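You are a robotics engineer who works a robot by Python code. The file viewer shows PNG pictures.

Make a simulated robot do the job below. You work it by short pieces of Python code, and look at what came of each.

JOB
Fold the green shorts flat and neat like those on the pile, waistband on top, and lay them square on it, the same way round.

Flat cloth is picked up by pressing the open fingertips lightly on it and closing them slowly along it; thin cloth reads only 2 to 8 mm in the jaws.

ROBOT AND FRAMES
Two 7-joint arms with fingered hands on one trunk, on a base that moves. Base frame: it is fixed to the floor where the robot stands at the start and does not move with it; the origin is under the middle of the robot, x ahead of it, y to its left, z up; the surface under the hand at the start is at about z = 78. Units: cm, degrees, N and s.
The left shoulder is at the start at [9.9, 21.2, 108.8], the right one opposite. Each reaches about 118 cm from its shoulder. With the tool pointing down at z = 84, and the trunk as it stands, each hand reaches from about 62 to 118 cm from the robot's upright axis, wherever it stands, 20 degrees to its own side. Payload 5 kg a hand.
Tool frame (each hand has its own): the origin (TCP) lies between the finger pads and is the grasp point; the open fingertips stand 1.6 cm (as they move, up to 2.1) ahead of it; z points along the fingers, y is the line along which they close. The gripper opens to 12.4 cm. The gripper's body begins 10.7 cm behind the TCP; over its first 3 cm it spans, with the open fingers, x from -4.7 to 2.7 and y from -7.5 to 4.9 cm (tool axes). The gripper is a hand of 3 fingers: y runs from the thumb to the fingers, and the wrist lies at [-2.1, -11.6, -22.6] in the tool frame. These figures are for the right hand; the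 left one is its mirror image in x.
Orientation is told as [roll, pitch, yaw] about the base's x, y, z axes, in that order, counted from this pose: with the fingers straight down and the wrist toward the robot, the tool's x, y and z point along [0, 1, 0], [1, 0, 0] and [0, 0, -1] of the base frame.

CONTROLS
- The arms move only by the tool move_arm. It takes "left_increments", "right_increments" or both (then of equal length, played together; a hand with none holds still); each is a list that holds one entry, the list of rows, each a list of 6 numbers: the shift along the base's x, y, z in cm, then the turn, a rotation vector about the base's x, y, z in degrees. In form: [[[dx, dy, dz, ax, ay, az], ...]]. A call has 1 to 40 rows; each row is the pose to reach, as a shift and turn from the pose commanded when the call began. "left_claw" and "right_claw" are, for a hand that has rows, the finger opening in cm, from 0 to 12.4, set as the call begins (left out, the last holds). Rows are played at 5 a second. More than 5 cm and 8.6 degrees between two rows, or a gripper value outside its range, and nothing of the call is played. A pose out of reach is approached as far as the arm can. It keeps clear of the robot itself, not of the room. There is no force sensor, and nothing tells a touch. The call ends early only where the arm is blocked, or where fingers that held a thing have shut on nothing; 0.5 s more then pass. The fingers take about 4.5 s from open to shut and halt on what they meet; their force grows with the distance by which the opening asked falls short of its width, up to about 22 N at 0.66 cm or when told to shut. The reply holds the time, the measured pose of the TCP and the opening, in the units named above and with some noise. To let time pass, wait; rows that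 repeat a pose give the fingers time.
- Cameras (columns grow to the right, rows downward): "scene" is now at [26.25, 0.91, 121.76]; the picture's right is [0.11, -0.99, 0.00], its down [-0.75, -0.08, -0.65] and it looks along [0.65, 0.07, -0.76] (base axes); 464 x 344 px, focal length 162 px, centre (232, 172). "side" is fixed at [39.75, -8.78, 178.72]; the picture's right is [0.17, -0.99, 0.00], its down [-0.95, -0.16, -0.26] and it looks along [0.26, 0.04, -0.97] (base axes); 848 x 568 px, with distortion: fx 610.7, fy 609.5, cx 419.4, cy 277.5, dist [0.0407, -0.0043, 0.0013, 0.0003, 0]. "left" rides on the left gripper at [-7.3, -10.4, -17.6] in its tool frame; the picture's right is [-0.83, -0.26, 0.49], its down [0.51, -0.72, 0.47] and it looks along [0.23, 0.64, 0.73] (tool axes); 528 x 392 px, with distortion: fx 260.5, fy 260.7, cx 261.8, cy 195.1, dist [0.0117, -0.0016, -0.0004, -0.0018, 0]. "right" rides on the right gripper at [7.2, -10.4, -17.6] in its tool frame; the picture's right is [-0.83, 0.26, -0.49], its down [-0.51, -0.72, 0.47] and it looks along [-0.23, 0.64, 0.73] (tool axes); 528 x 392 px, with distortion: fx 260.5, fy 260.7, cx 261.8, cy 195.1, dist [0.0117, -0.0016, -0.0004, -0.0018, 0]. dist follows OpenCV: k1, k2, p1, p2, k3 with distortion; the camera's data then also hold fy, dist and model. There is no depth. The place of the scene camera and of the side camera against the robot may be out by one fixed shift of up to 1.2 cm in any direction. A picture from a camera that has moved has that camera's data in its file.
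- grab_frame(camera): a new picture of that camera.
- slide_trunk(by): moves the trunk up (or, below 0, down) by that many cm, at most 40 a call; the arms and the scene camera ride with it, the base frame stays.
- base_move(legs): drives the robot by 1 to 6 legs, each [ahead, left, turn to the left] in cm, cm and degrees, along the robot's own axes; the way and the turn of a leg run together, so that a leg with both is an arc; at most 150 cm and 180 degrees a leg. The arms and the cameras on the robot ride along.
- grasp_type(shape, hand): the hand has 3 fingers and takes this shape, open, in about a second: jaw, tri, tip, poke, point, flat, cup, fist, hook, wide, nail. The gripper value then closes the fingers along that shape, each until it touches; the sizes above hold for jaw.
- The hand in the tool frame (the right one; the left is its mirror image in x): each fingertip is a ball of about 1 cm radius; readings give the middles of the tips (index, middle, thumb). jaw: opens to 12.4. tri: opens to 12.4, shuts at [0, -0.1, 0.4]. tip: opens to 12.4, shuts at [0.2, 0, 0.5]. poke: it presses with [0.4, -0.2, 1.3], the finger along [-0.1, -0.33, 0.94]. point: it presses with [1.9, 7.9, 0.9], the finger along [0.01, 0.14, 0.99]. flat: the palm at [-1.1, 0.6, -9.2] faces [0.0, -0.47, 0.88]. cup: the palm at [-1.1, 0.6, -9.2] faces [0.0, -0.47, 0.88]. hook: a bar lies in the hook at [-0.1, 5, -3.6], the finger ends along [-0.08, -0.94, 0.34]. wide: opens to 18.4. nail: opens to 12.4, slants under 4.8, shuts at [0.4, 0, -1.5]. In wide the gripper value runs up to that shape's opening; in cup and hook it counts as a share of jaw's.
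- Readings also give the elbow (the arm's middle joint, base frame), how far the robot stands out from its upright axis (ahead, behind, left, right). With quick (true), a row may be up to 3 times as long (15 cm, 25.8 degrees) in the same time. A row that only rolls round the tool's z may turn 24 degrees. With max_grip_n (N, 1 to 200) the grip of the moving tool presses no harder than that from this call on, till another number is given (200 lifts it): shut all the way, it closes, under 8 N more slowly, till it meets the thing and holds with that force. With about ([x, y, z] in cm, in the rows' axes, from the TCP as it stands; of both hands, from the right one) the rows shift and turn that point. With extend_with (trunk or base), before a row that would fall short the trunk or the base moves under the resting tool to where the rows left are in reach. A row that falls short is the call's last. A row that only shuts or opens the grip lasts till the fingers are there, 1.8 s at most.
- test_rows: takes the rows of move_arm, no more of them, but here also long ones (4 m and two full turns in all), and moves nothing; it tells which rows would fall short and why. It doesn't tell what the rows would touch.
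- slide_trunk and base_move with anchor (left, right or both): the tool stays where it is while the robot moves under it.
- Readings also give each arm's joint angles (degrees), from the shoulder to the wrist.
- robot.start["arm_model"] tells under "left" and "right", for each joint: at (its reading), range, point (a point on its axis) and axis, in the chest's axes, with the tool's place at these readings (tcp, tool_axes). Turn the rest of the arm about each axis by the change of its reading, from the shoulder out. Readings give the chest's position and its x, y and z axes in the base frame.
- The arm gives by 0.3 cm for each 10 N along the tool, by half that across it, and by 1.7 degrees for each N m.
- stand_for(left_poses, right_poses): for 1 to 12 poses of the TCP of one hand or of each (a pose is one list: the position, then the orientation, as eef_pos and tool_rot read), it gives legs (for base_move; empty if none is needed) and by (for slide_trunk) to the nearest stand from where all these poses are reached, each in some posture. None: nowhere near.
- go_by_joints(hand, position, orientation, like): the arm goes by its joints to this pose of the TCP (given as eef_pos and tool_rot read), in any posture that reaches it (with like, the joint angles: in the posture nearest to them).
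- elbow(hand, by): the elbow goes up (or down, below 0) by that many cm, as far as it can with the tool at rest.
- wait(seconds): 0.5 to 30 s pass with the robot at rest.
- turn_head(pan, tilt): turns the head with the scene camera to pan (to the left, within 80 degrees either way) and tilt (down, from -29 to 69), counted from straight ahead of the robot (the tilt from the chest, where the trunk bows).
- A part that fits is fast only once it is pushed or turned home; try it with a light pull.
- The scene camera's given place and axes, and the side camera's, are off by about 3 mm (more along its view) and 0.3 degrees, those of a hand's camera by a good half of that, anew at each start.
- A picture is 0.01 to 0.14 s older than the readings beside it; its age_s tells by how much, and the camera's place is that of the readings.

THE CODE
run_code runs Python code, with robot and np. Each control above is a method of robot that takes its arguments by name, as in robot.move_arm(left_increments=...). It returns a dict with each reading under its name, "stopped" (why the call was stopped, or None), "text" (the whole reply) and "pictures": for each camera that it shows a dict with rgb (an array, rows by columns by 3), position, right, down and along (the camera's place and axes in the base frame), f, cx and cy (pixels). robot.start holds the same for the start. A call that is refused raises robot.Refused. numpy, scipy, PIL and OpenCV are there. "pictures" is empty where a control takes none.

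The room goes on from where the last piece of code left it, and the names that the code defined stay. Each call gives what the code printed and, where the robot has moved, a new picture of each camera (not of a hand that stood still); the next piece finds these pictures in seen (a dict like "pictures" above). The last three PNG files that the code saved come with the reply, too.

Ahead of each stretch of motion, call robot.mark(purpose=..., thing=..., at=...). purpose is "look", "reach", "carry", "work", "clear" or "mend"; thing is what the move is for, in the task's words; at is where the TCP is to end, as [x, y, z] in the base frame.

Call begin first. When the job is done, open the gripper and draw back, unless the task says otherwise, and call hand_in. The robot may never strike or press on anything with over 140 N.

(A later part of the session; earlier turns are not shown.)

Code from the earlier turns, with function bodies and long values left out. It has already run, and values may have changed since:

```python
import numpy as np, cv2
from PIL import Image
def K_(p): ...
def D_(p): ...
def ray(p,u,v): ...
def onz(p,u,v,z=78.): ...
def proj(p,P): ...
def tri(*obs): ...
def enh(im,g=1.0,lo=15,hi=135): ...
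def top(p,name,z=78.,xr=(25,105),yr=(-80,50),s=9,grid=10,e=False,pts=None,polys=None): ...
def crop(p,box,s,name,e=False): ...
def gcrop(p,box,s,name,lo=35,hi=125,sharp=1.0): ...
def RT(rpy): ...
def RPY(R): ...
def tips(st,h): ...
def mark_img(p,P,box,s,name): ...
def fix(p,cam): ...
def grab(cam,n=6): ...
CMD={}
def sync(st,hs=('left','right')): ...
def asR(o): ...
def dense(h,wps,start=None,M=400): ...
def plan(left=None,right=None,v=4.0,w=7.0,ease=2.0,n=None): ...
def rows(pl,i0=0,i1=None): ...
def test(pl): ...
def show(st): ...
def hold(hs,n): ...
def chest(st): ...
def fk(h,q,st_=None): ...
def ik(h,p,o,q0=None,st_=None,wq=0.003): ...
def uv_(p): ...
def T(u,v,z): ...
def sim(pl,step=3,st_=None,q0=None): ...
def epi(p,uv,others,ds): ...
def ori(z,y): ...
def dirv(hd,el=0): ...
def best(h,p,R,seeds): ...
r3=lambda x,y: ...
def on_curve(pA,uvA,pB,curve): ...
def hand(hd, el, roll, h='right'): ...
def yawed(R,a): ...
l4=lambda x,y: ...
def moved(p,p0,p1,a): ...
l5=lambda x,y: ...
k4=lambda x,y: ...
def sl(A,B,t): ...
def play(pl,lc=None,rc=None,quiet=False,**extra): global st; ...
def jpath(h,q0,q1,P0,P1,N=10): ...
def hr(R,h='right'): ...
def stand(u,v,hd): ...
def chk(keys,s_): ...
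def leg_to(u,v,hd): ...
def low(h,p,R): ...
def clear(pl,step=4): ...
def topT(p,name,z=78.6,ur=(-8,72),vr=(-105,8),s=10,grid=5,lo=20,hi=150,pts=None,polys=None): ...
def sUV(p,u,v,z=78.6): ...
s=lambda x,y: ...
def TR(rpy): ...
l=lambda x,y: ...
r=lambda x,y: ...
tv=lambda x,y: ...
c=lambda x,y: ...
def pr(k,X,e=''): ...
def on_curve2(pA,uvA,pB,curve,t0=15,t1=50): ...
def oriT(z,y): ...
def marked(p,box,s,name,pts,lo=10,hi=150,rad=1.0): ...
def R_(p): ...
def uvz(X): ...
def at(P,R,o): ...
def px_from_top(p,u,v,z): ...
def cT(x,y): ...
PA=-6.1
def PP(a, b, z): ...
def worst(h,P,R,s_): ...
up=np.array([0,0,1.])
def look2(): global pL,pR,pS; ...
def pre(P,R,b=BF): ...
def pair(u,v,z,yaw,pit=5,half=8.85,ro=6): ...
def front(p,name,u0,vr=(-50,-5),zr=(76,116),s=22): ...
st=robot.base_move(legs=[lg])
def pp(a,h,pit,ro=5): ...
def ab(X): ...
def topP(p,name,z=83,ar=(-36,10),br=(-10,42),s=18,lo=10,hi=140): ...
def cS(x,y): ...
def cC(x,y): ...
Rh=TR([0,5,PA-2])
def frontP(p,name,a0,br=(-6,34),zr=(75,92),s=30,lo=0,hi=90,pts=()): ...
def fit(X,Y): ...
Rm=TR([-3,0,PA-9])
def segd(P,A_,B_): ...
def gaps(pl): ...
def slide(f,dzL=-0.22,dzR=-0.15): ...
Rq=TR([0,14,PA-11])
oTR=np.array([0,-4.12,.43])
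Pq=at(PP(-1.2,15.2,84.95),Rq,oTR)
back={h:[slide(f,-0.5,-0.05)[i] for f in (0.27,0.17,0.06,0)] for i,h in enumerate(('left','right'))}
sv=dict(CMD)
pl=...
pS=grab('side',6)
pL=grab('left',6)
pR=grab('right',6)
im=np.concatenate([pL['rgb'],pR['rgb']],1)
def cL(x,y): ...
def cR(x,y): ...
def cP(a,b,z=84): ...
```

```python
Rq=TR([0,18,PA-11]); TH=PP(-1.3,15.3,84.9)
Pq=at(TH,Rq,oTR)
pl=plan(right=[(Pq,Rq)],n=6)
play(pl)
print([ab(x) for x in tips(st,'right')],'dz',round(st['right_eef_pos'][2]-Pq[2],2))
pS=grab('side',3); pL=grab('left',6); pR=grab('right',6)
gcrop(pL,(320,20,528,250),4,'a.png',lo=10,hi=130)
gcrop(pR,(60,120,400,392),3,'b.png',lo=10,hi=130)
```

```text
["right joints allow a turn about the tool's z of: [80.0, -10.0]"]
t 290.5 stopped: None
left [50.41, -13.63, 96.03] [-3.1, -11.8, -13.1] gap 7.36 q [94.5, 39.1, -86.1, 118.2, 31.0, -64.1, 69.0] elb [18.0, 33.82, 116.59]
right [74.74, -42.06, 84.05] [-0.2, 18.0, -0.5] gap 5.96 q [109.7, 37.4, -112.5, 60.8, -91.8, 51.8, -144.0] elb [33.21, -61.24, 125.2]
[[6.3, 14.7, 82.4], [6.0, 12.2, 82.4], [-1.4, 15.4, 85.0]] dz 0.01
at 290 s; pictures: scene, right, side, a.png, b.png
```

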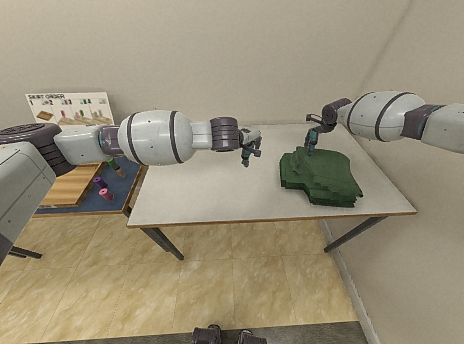

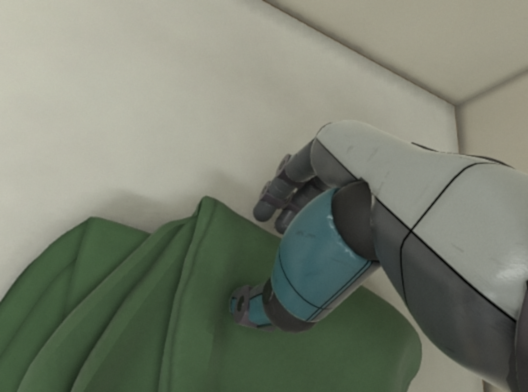

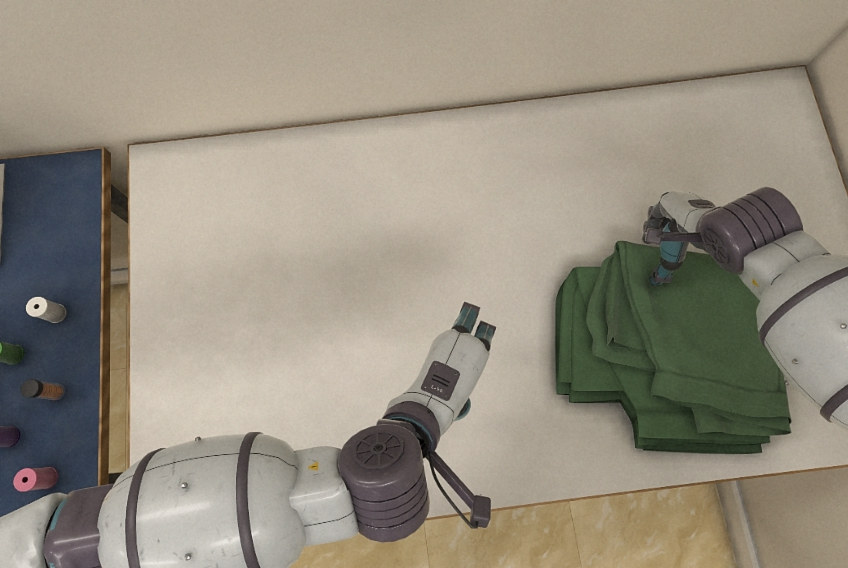

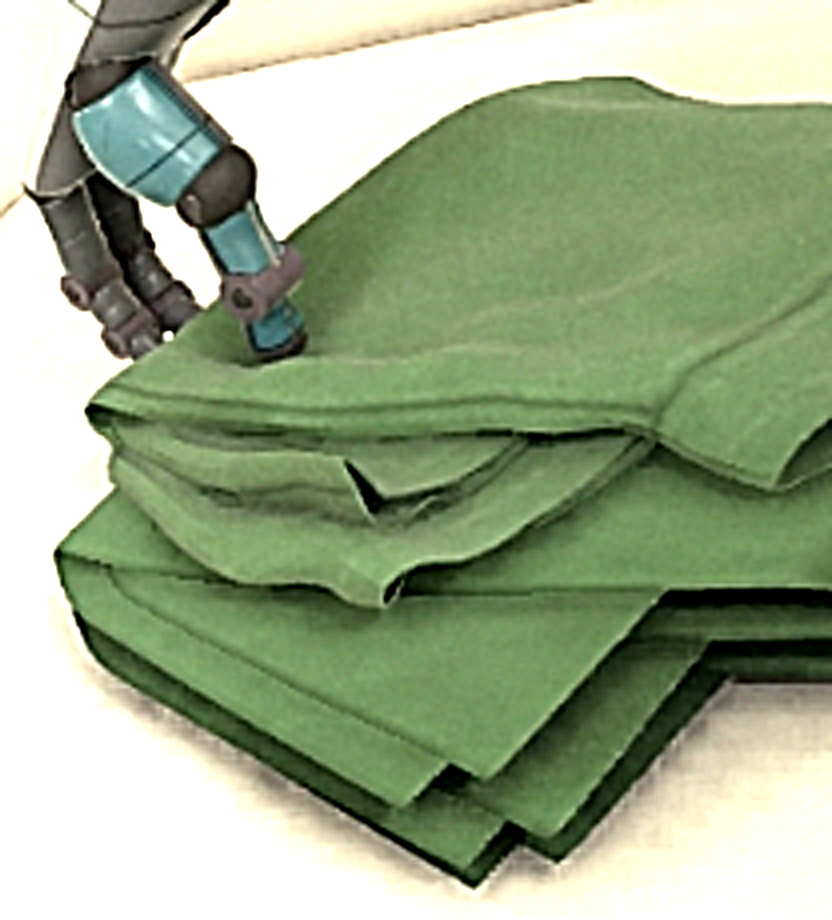

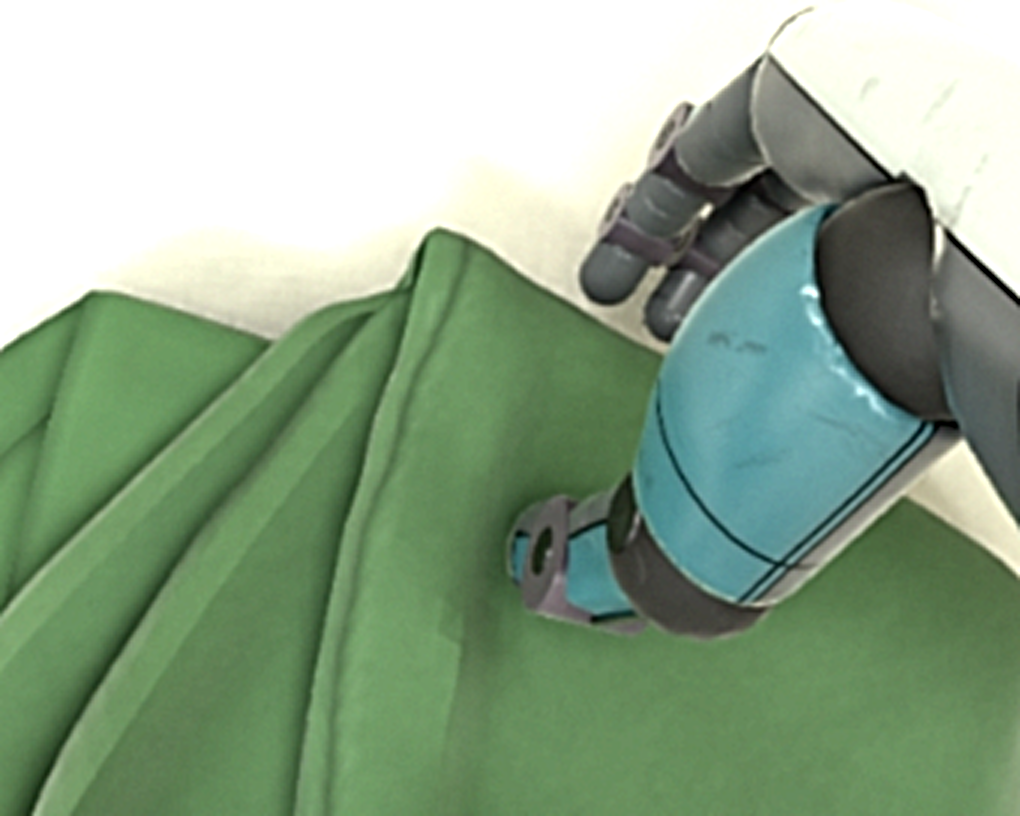

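```python
L_=[]
for k in range(1,10):
    f=k/9; R=TR([0,18-9*f**1.1,PA-11]); L_.append((at(TH-0.1*up+0.12*f*up,R,np.array([0,-4.12+2.75*f,.43-.15*f])),R))
pl={'right':L_+[L_[-1]]*4}
play(pl,rc=0)
print(st['right_fingertips'],[ab(x) for x in tips(st,'right')],'dz',round(st['right_eef_pos'][2]-CMD['right'][0][2],2))
pS=grab('side',4); pL=grab('left',6); pR=grab('right',6)
gcrop(pL,(320,20,528,250),4,'a.png',lo=10,hi=130)
gcrop(pR,(60,120,400,392),3,'b.png',lo=10,hi=130)
topP(pS,'c.png',z=84,lo=20,hi=120,ar=(-32,14))
```

```text
["right joints allow a turn about the tool's z of: [110.0, -20.0]"]
t 293.5 stopped: None
left [50.39, -13.64, 96.04] [-3.1, -11.8, -13.1] gap 7.36 q [94.6, 39.1, -86.0, 118.2, 31.0, -64.1, 69.0] elb [18.0, 33.82, 116.59]
right [72.24, -42.01, 85.26] [0.3, 9.0, -0.4] gap 0.12 q [113.9, 44.1, -117.0, 76.4, -106.7, 44.7, -127.1] elb [30.5, -66.2, 127.7]
[[0.93, 0.91, 0.47], [-1.5, 1.09, 0.43], [0.0, -1.39, 0.43]] [[1.2, 15.8, 84.7], [0.9, 13.4, 84.7], [-1.2, 15.3, 85.1]] dz 0.28
at 294 s; pictures: scene, right, side, a.png, b.png, c.png
```

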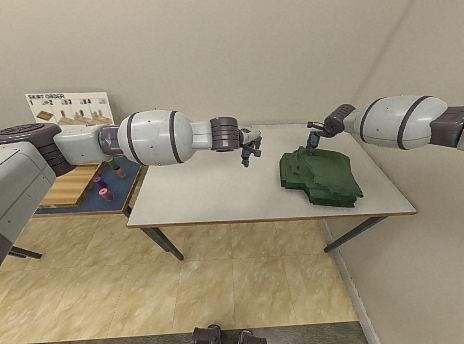

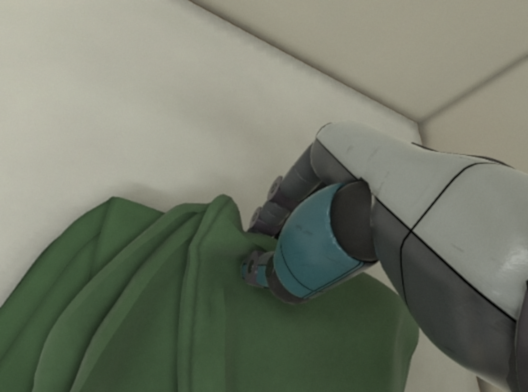

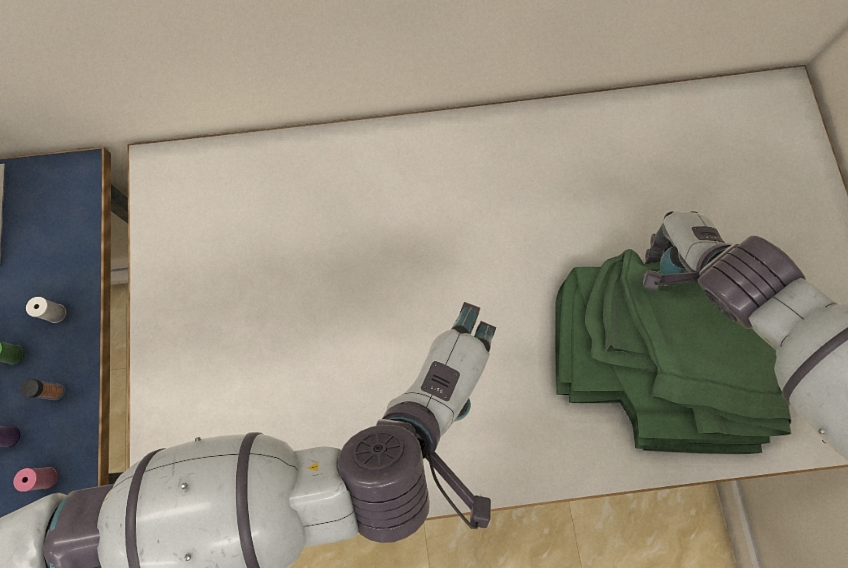

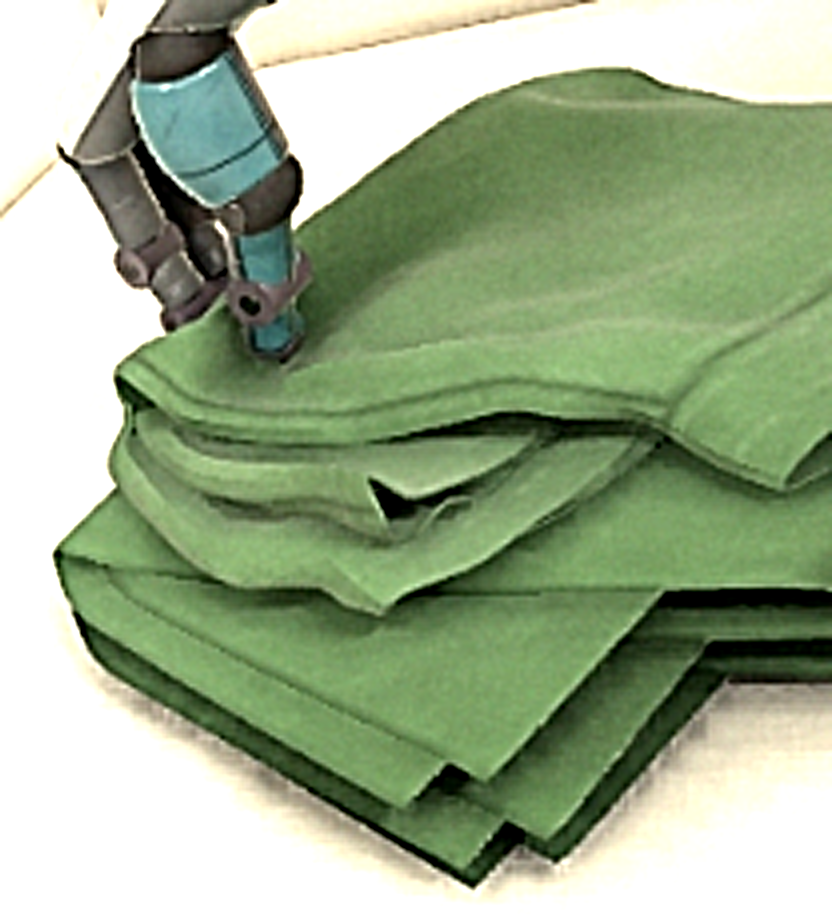

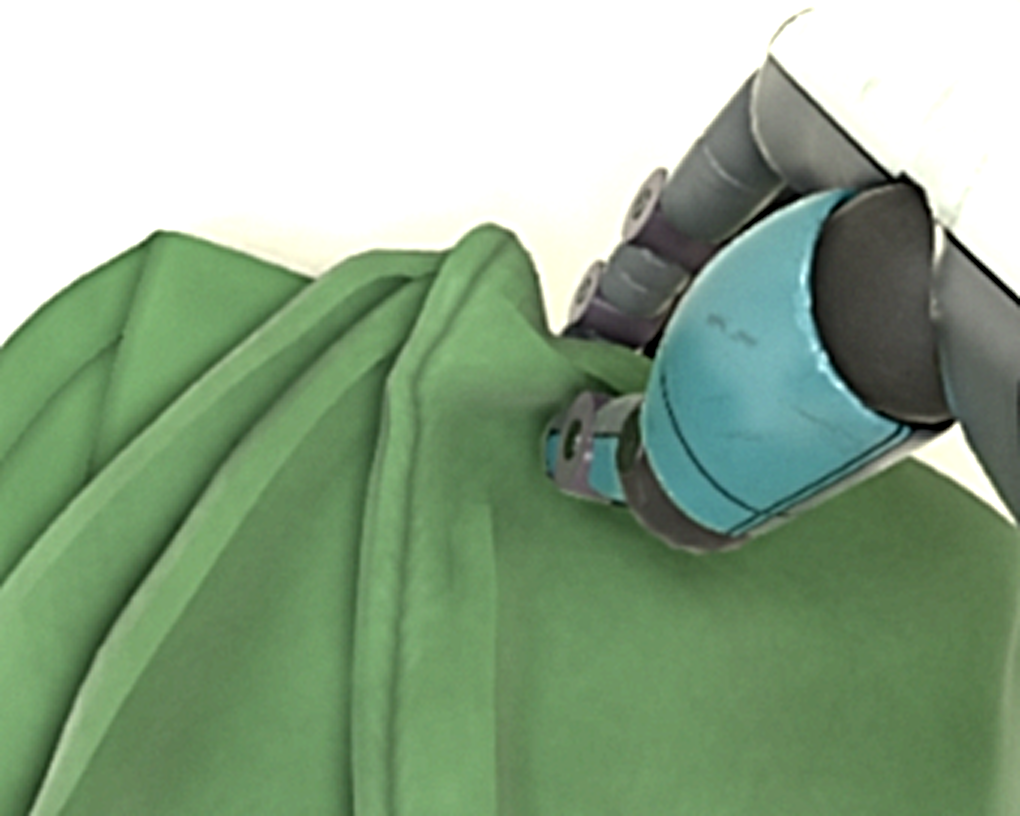

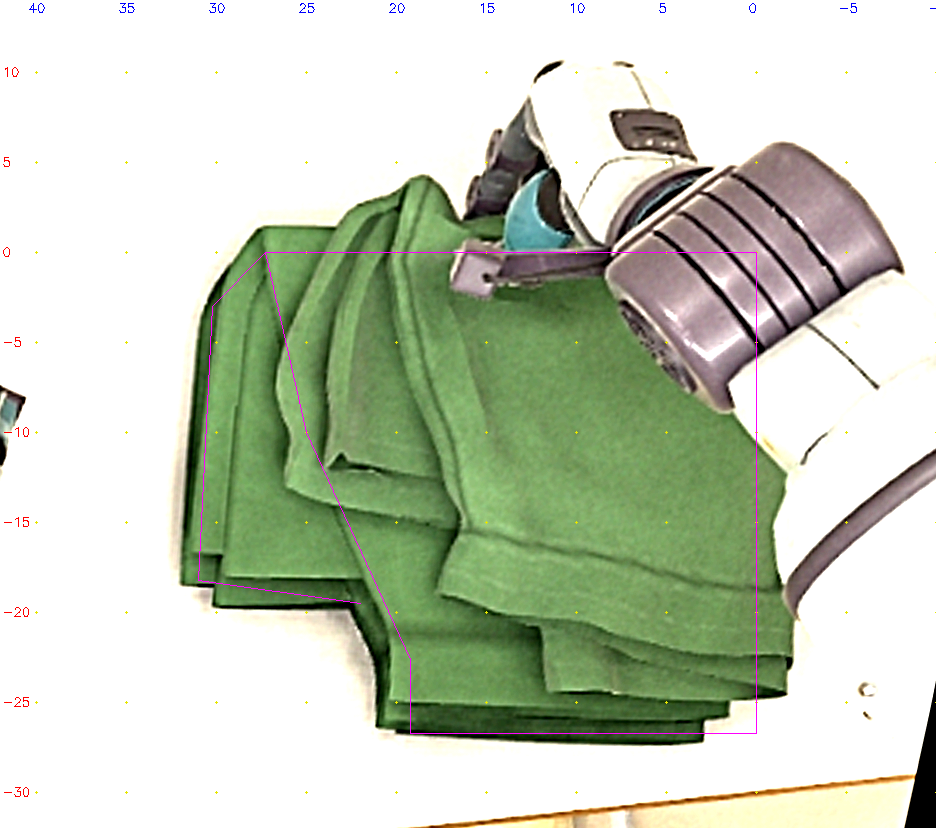

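```python
ps=grab('side'); topP(ps,'a.png',z=84.5)
pr=grab('right'); gcrop(pr,(100,100,428,392),3,'b.png',lo=10,hi=150)
pl_=grab('left'); gcrop(pl_,(0,0,528,392),2,'c.png',lo=10,hi=150)
print(ab(st['right_eef_pos']), [ab(t) for t in tips(st,'right')])
```

```text
[0.2, 15.1, 85.3] [[1.2, 15.8, 84.7], [0.9, 13.4, 84.7], [-1.2, 15.3, 85.1]]
at 294 s; pictures: a.png, b.png, c.png
```

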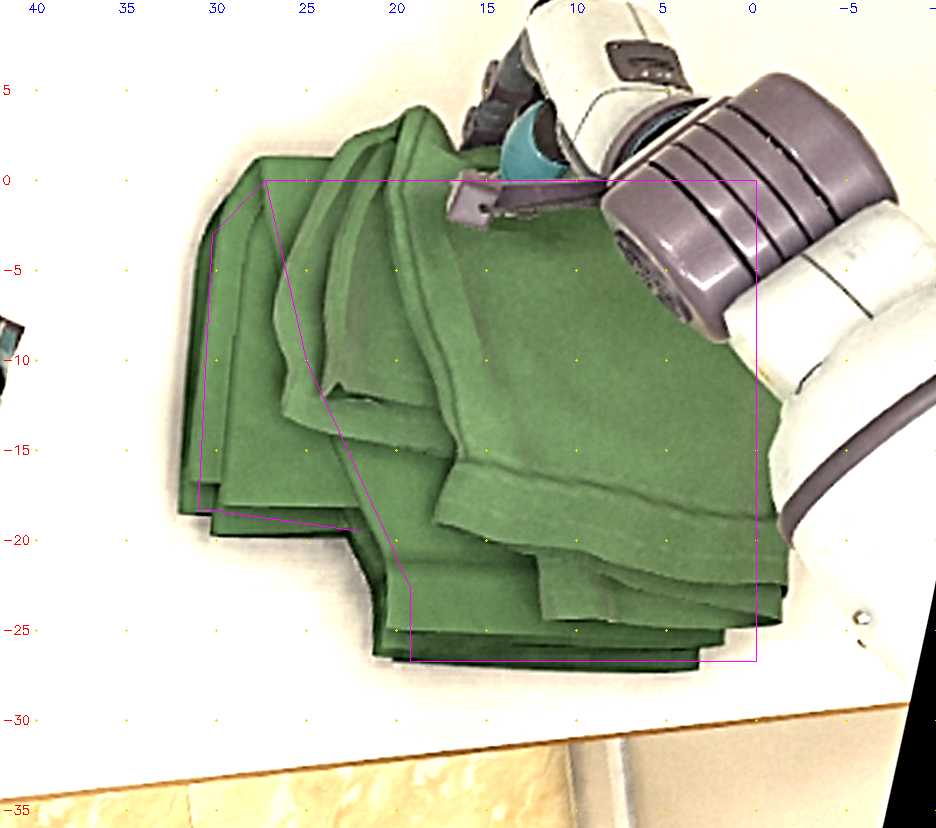

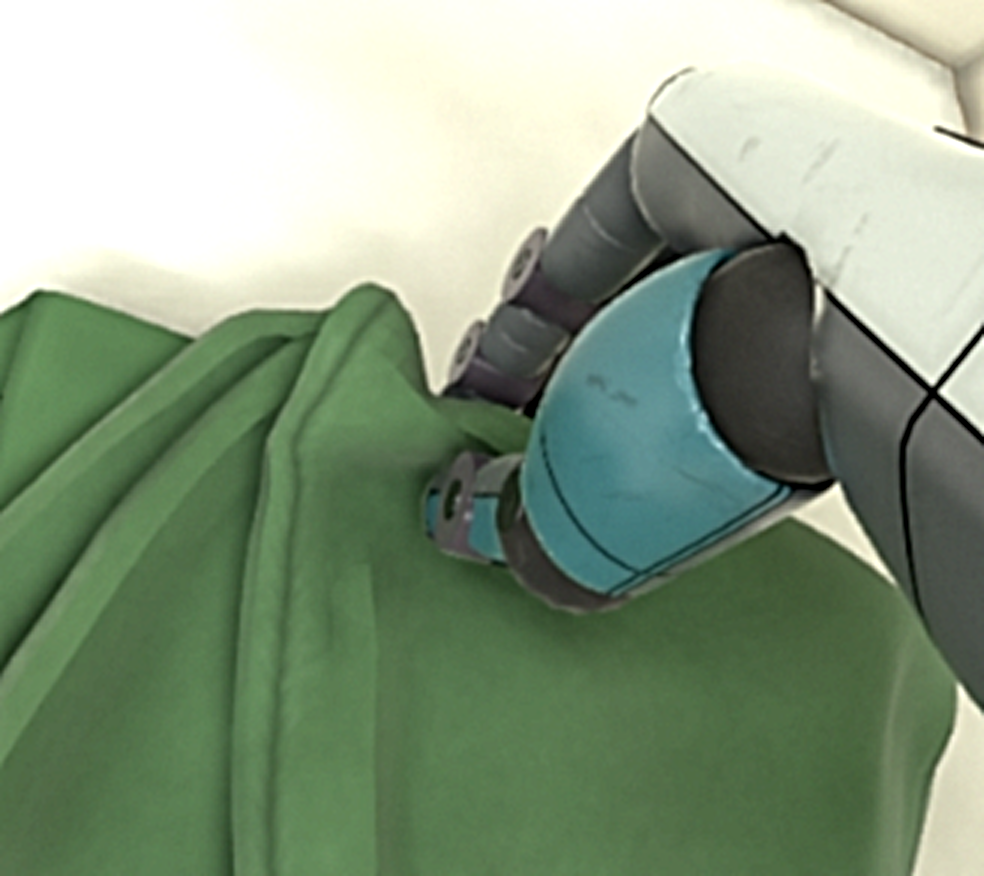

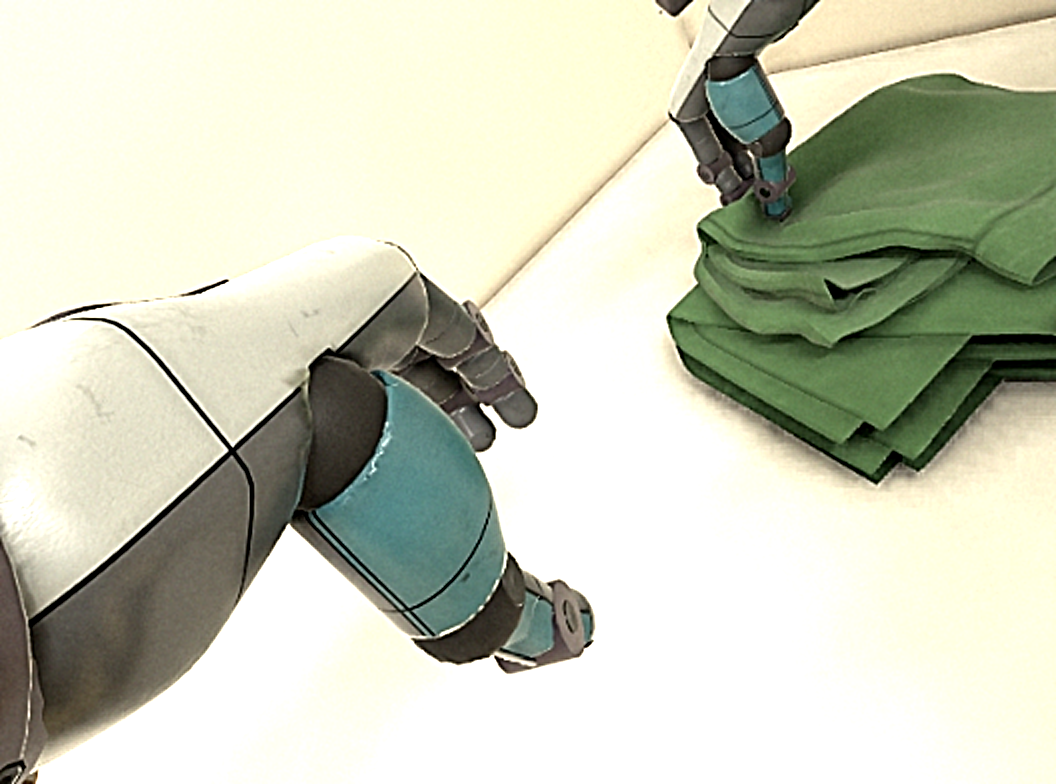

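```python
robot.mark(purpose='mend',thing='green shorts: draw the pinched fold left to square them on the pile',at=[float(x) for x in PP(-2.6,21.8,86.0)])
w1=(PP(0.1,15.6,85.9),TR([0,9,PA-10]))
w2=(PP(-0.7,18.2,86.1),TR([0,9,PA-5.5]))
pl=plan(right=[w1,w2],v=0.5,w=1.5)
print(len(pl['right']), test(pl))
play(pl,quiet=True)
print(st['right_finger_gap'],ab(st['right_eef_pos']), [ab(t) for t in tips(st,'right')])
ps=grab('side'); topP(ps,'a.png',z=84.5)
pr=grab('right'); gcrop(pr,(100,100,428,392),3,'b.png',lo=10,hi=150)
pl_=grab('left'); gcrop(pl_,(280,0,528,260),4,'c.png',lo=10,hi=150)
```

```text
10 rows: every row is in reach
right fingertips at the last pose, as now bent (base frame): [[71.5, -38.2, 85.5], [71.8, -40.5, 85.5], [69.3, -39.2, 85.9]]
10 None
["right joints allow a turn about the tool's z of: [130.0, -20.0]"]
0.12 [-0.7, 18.2, 86.1] [[0.1, 18.9, 85.5], [0.0, 16.6, 85.5], [-2.2, 18.3, 85.9]]
at 296 s; pictures: scene, right, side, a.png, b.png, c.png
```

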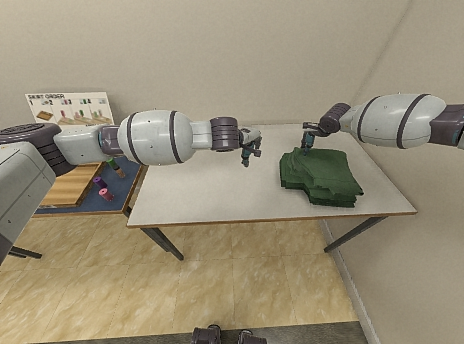

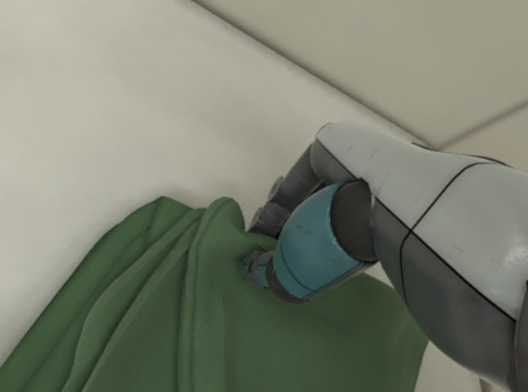

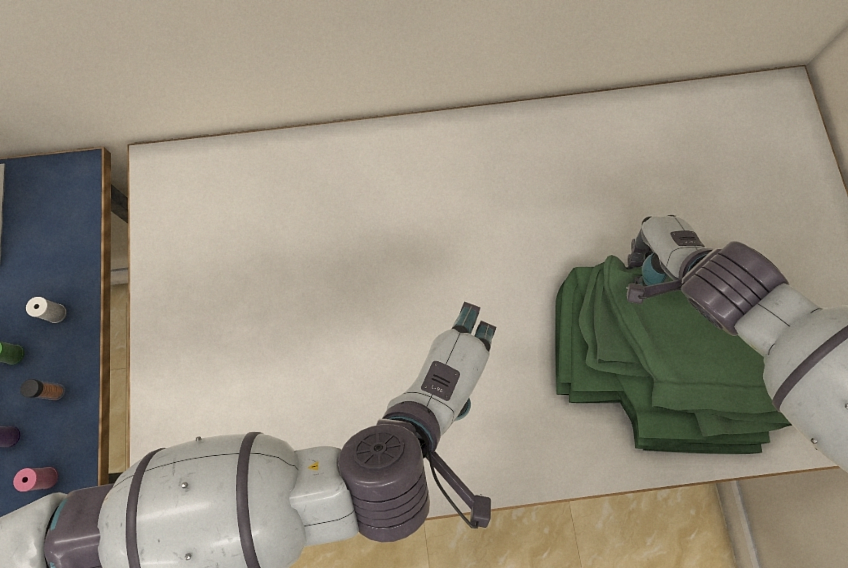

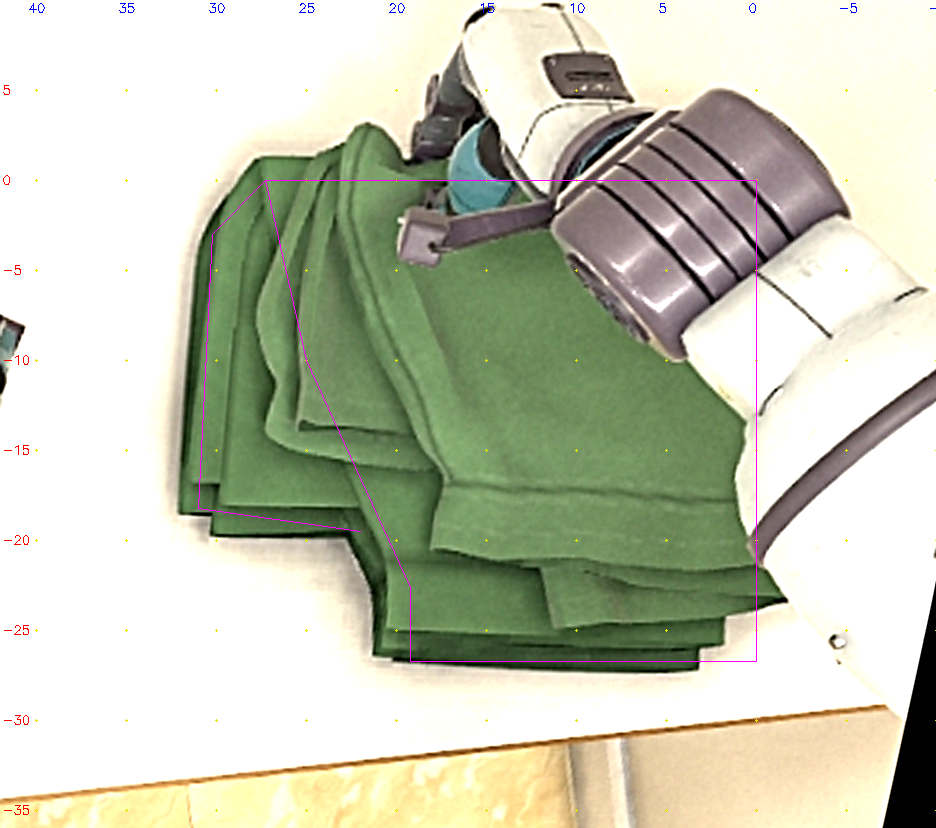

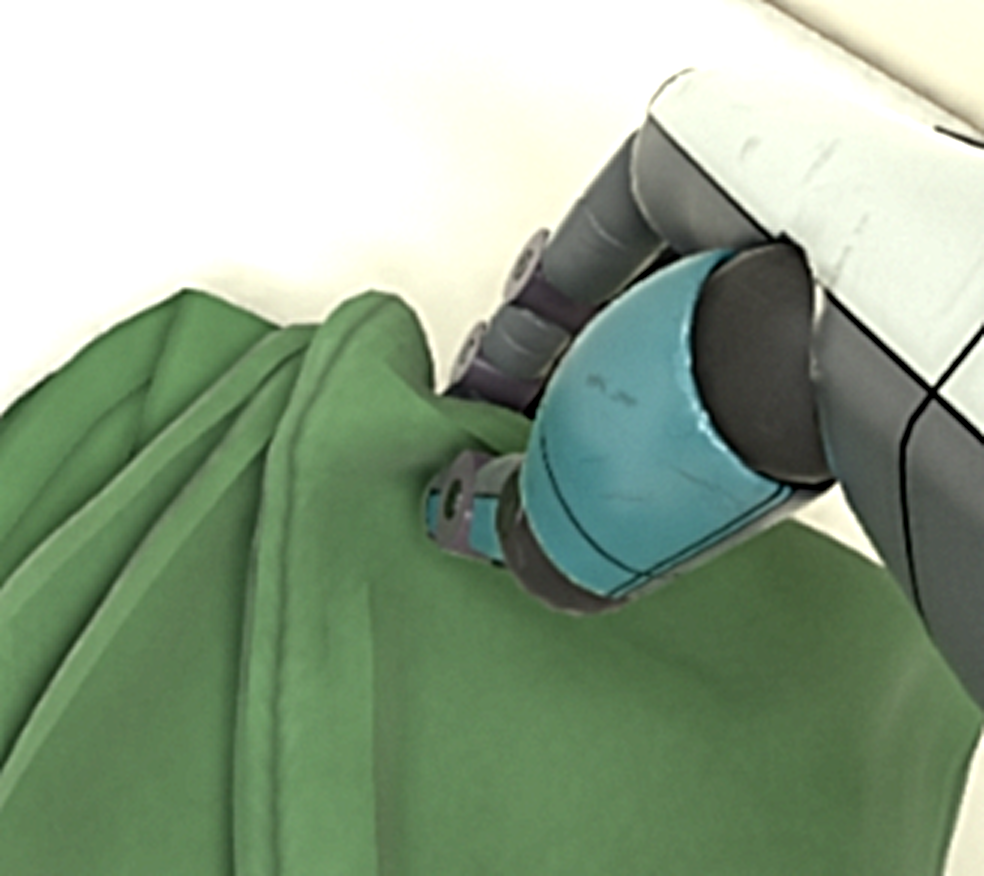

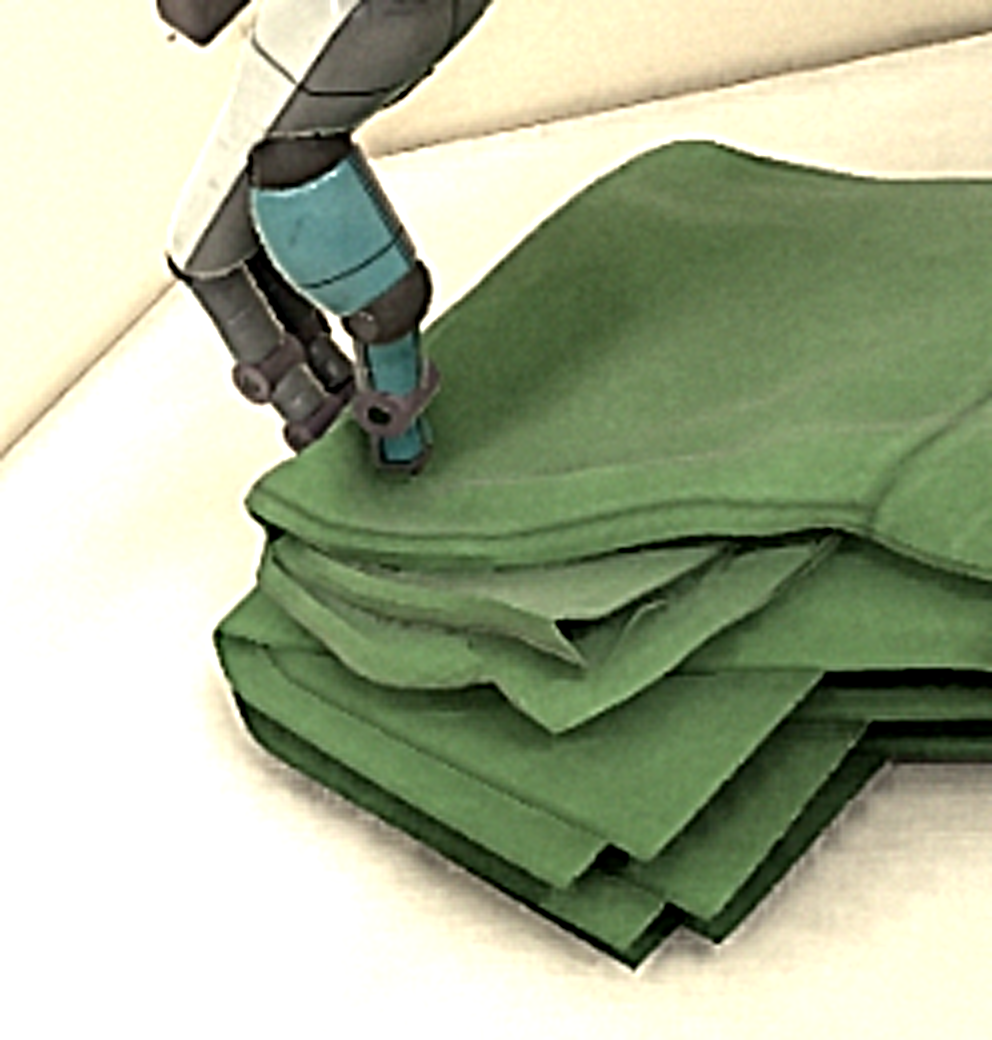

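```python
w2=(PP(-2.6,21.6,86.1),TR([0,9,PA+0]))
pl=plan(right=[w2],v=0.5,w=1.5)
print(len(pl['right']), test(pl))
play(pl,quiet=True)
print(st['right_finger_gap'],ab(st['right_eef_pos']), [ab(t) for t in tips(st,'right')])
ps=grab('side'); topP(ps,'a.png',z=84.5)
psc=grab('scene'); gcrop(psc,(255,115,385,225),8,'b.png',lo=10,hi=150)
pl_=grab('left'); gcrop(pl_,(280,0,528,260),4,'c.png',lo=10,hi=150)
```

```text
10 rows: every row is in reach
right fingertips at the last pose, as now bent (base frame): [[68.9, -35.2, 85.5], [69.4, -37.4, 85.5], [66.8, -36.4, 85.9]]
10 None
["right joints allow a turn about the tool's z of: [140.0, -20.0]"]
0.12 [-2.6, 21.6, 86.1] [[-1.8, 22.4, 85.5], [-1.7, 20.1, 85.5], [-4.0, 21.6, 85.9]]
at 298 s; pictures: scene, right, side, a.png, b.png, c.png
```

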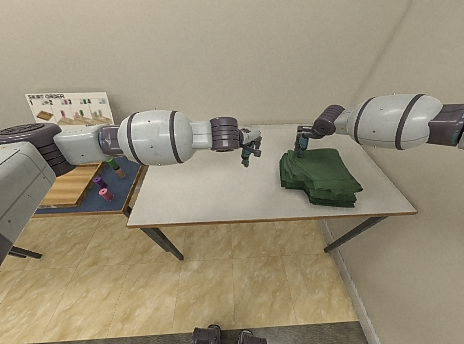

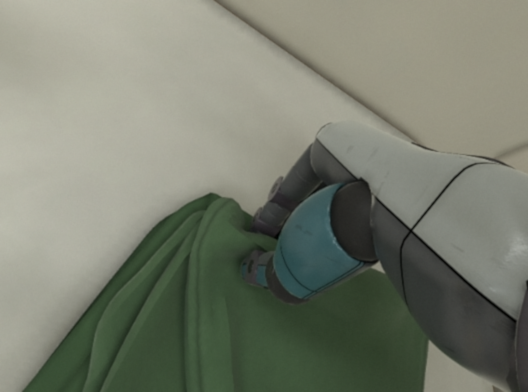

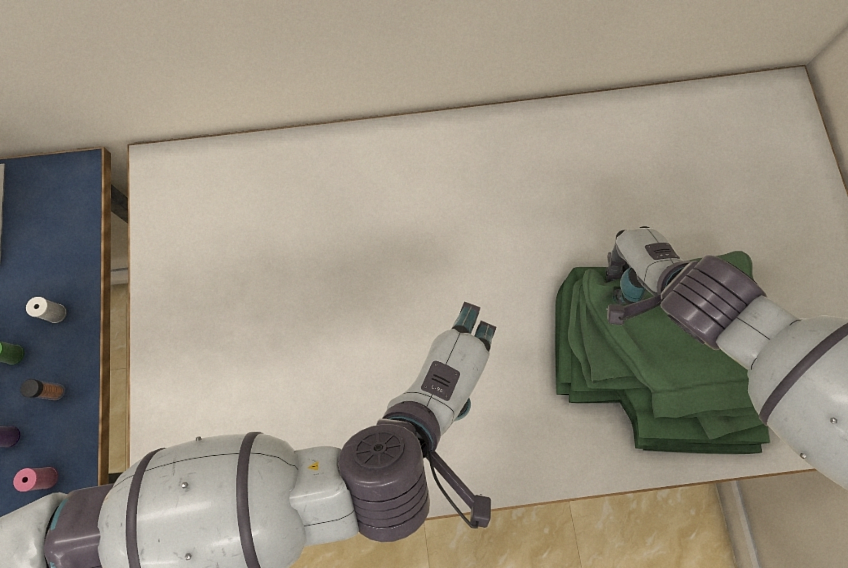

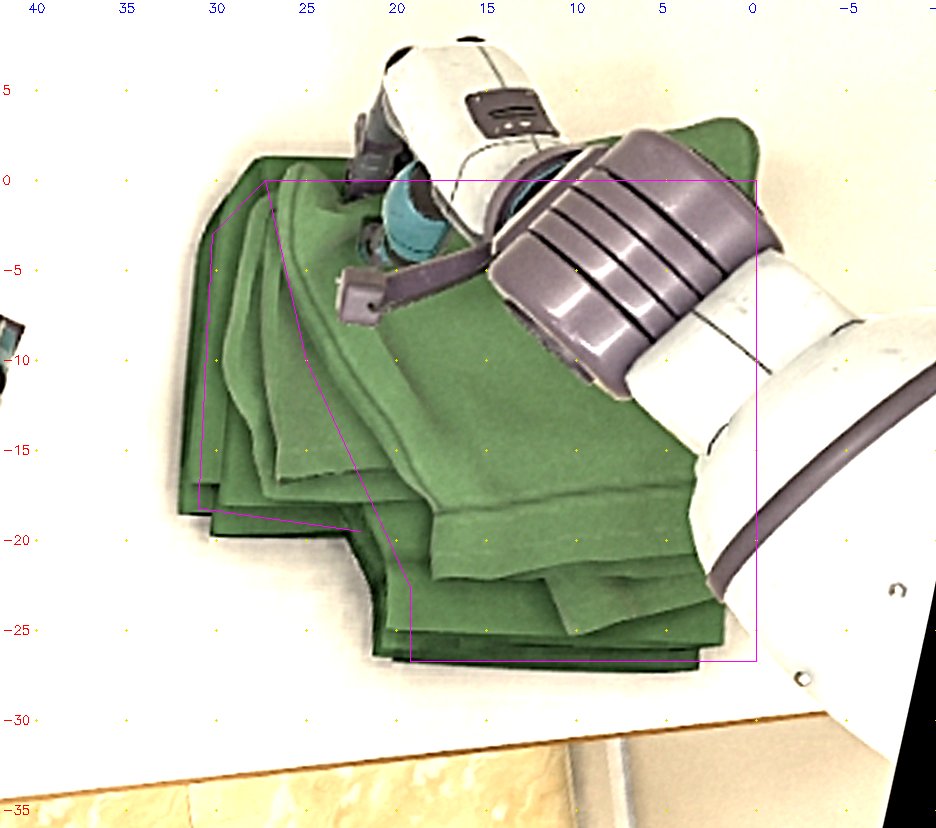

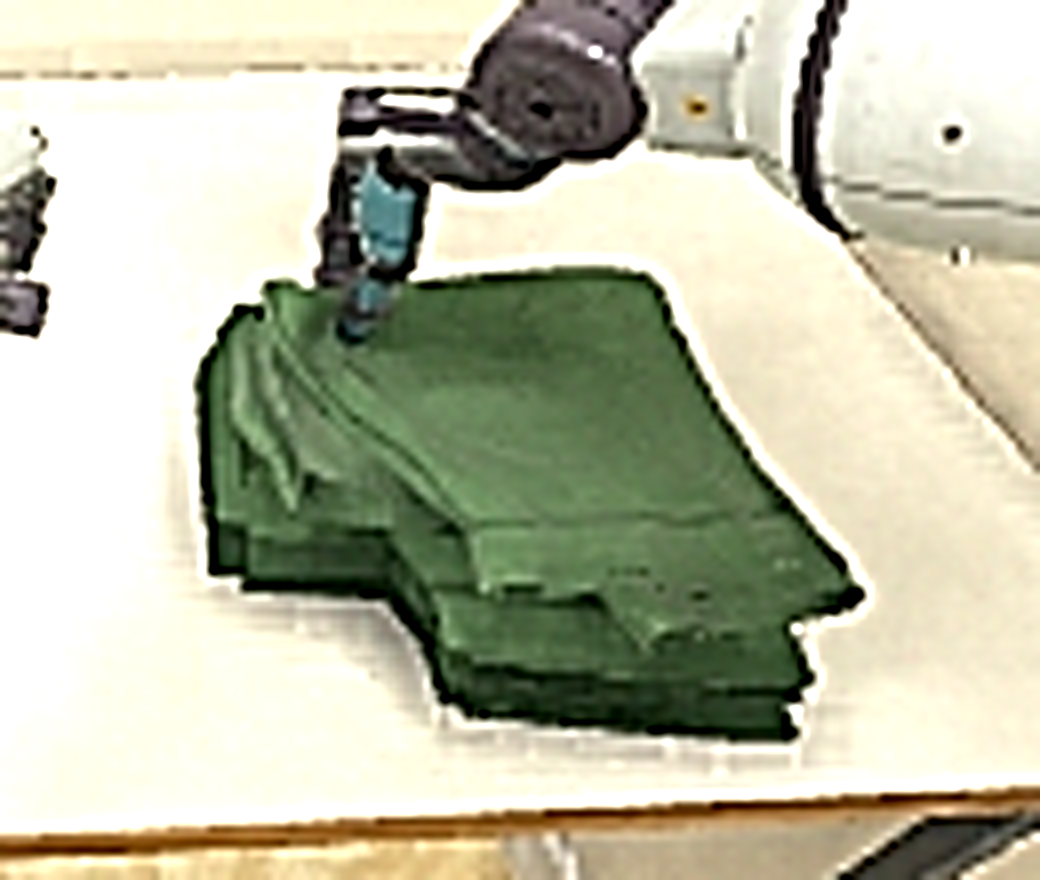

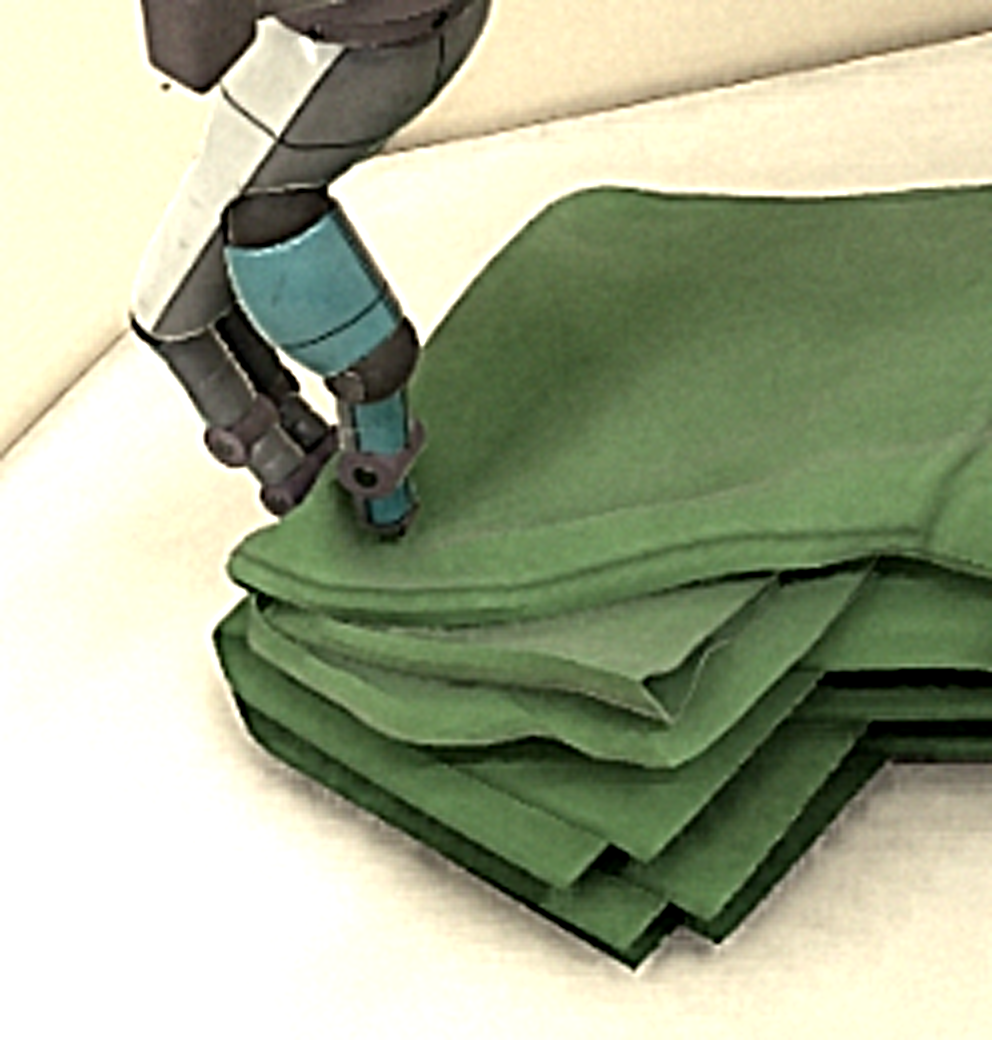

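```python
ps=grab('side',16); topP(ps,'a.png',z=84,ar=(-31,-11),br=(-6,24),s=34,lo=25,hi=125)
psc=grab('scene',16); gcrop(psc,(298,170,372,212),14,'b.png',lo=10,hi=120)
pl_=grab('left',8); gcrop(pl_,(0,0,528,392),2,'c.png',lo=10,hi=150)
print(ab(ps['position']),ab(psc['position']),ab(pl_['position']))
```

```text
[-25.3, 52.8, 178.0] [-64.7, 52.3, 142.5] [-31.1, 47.0, 111.6]
at 298 s; pictures: a.png, b.png, c.png
```

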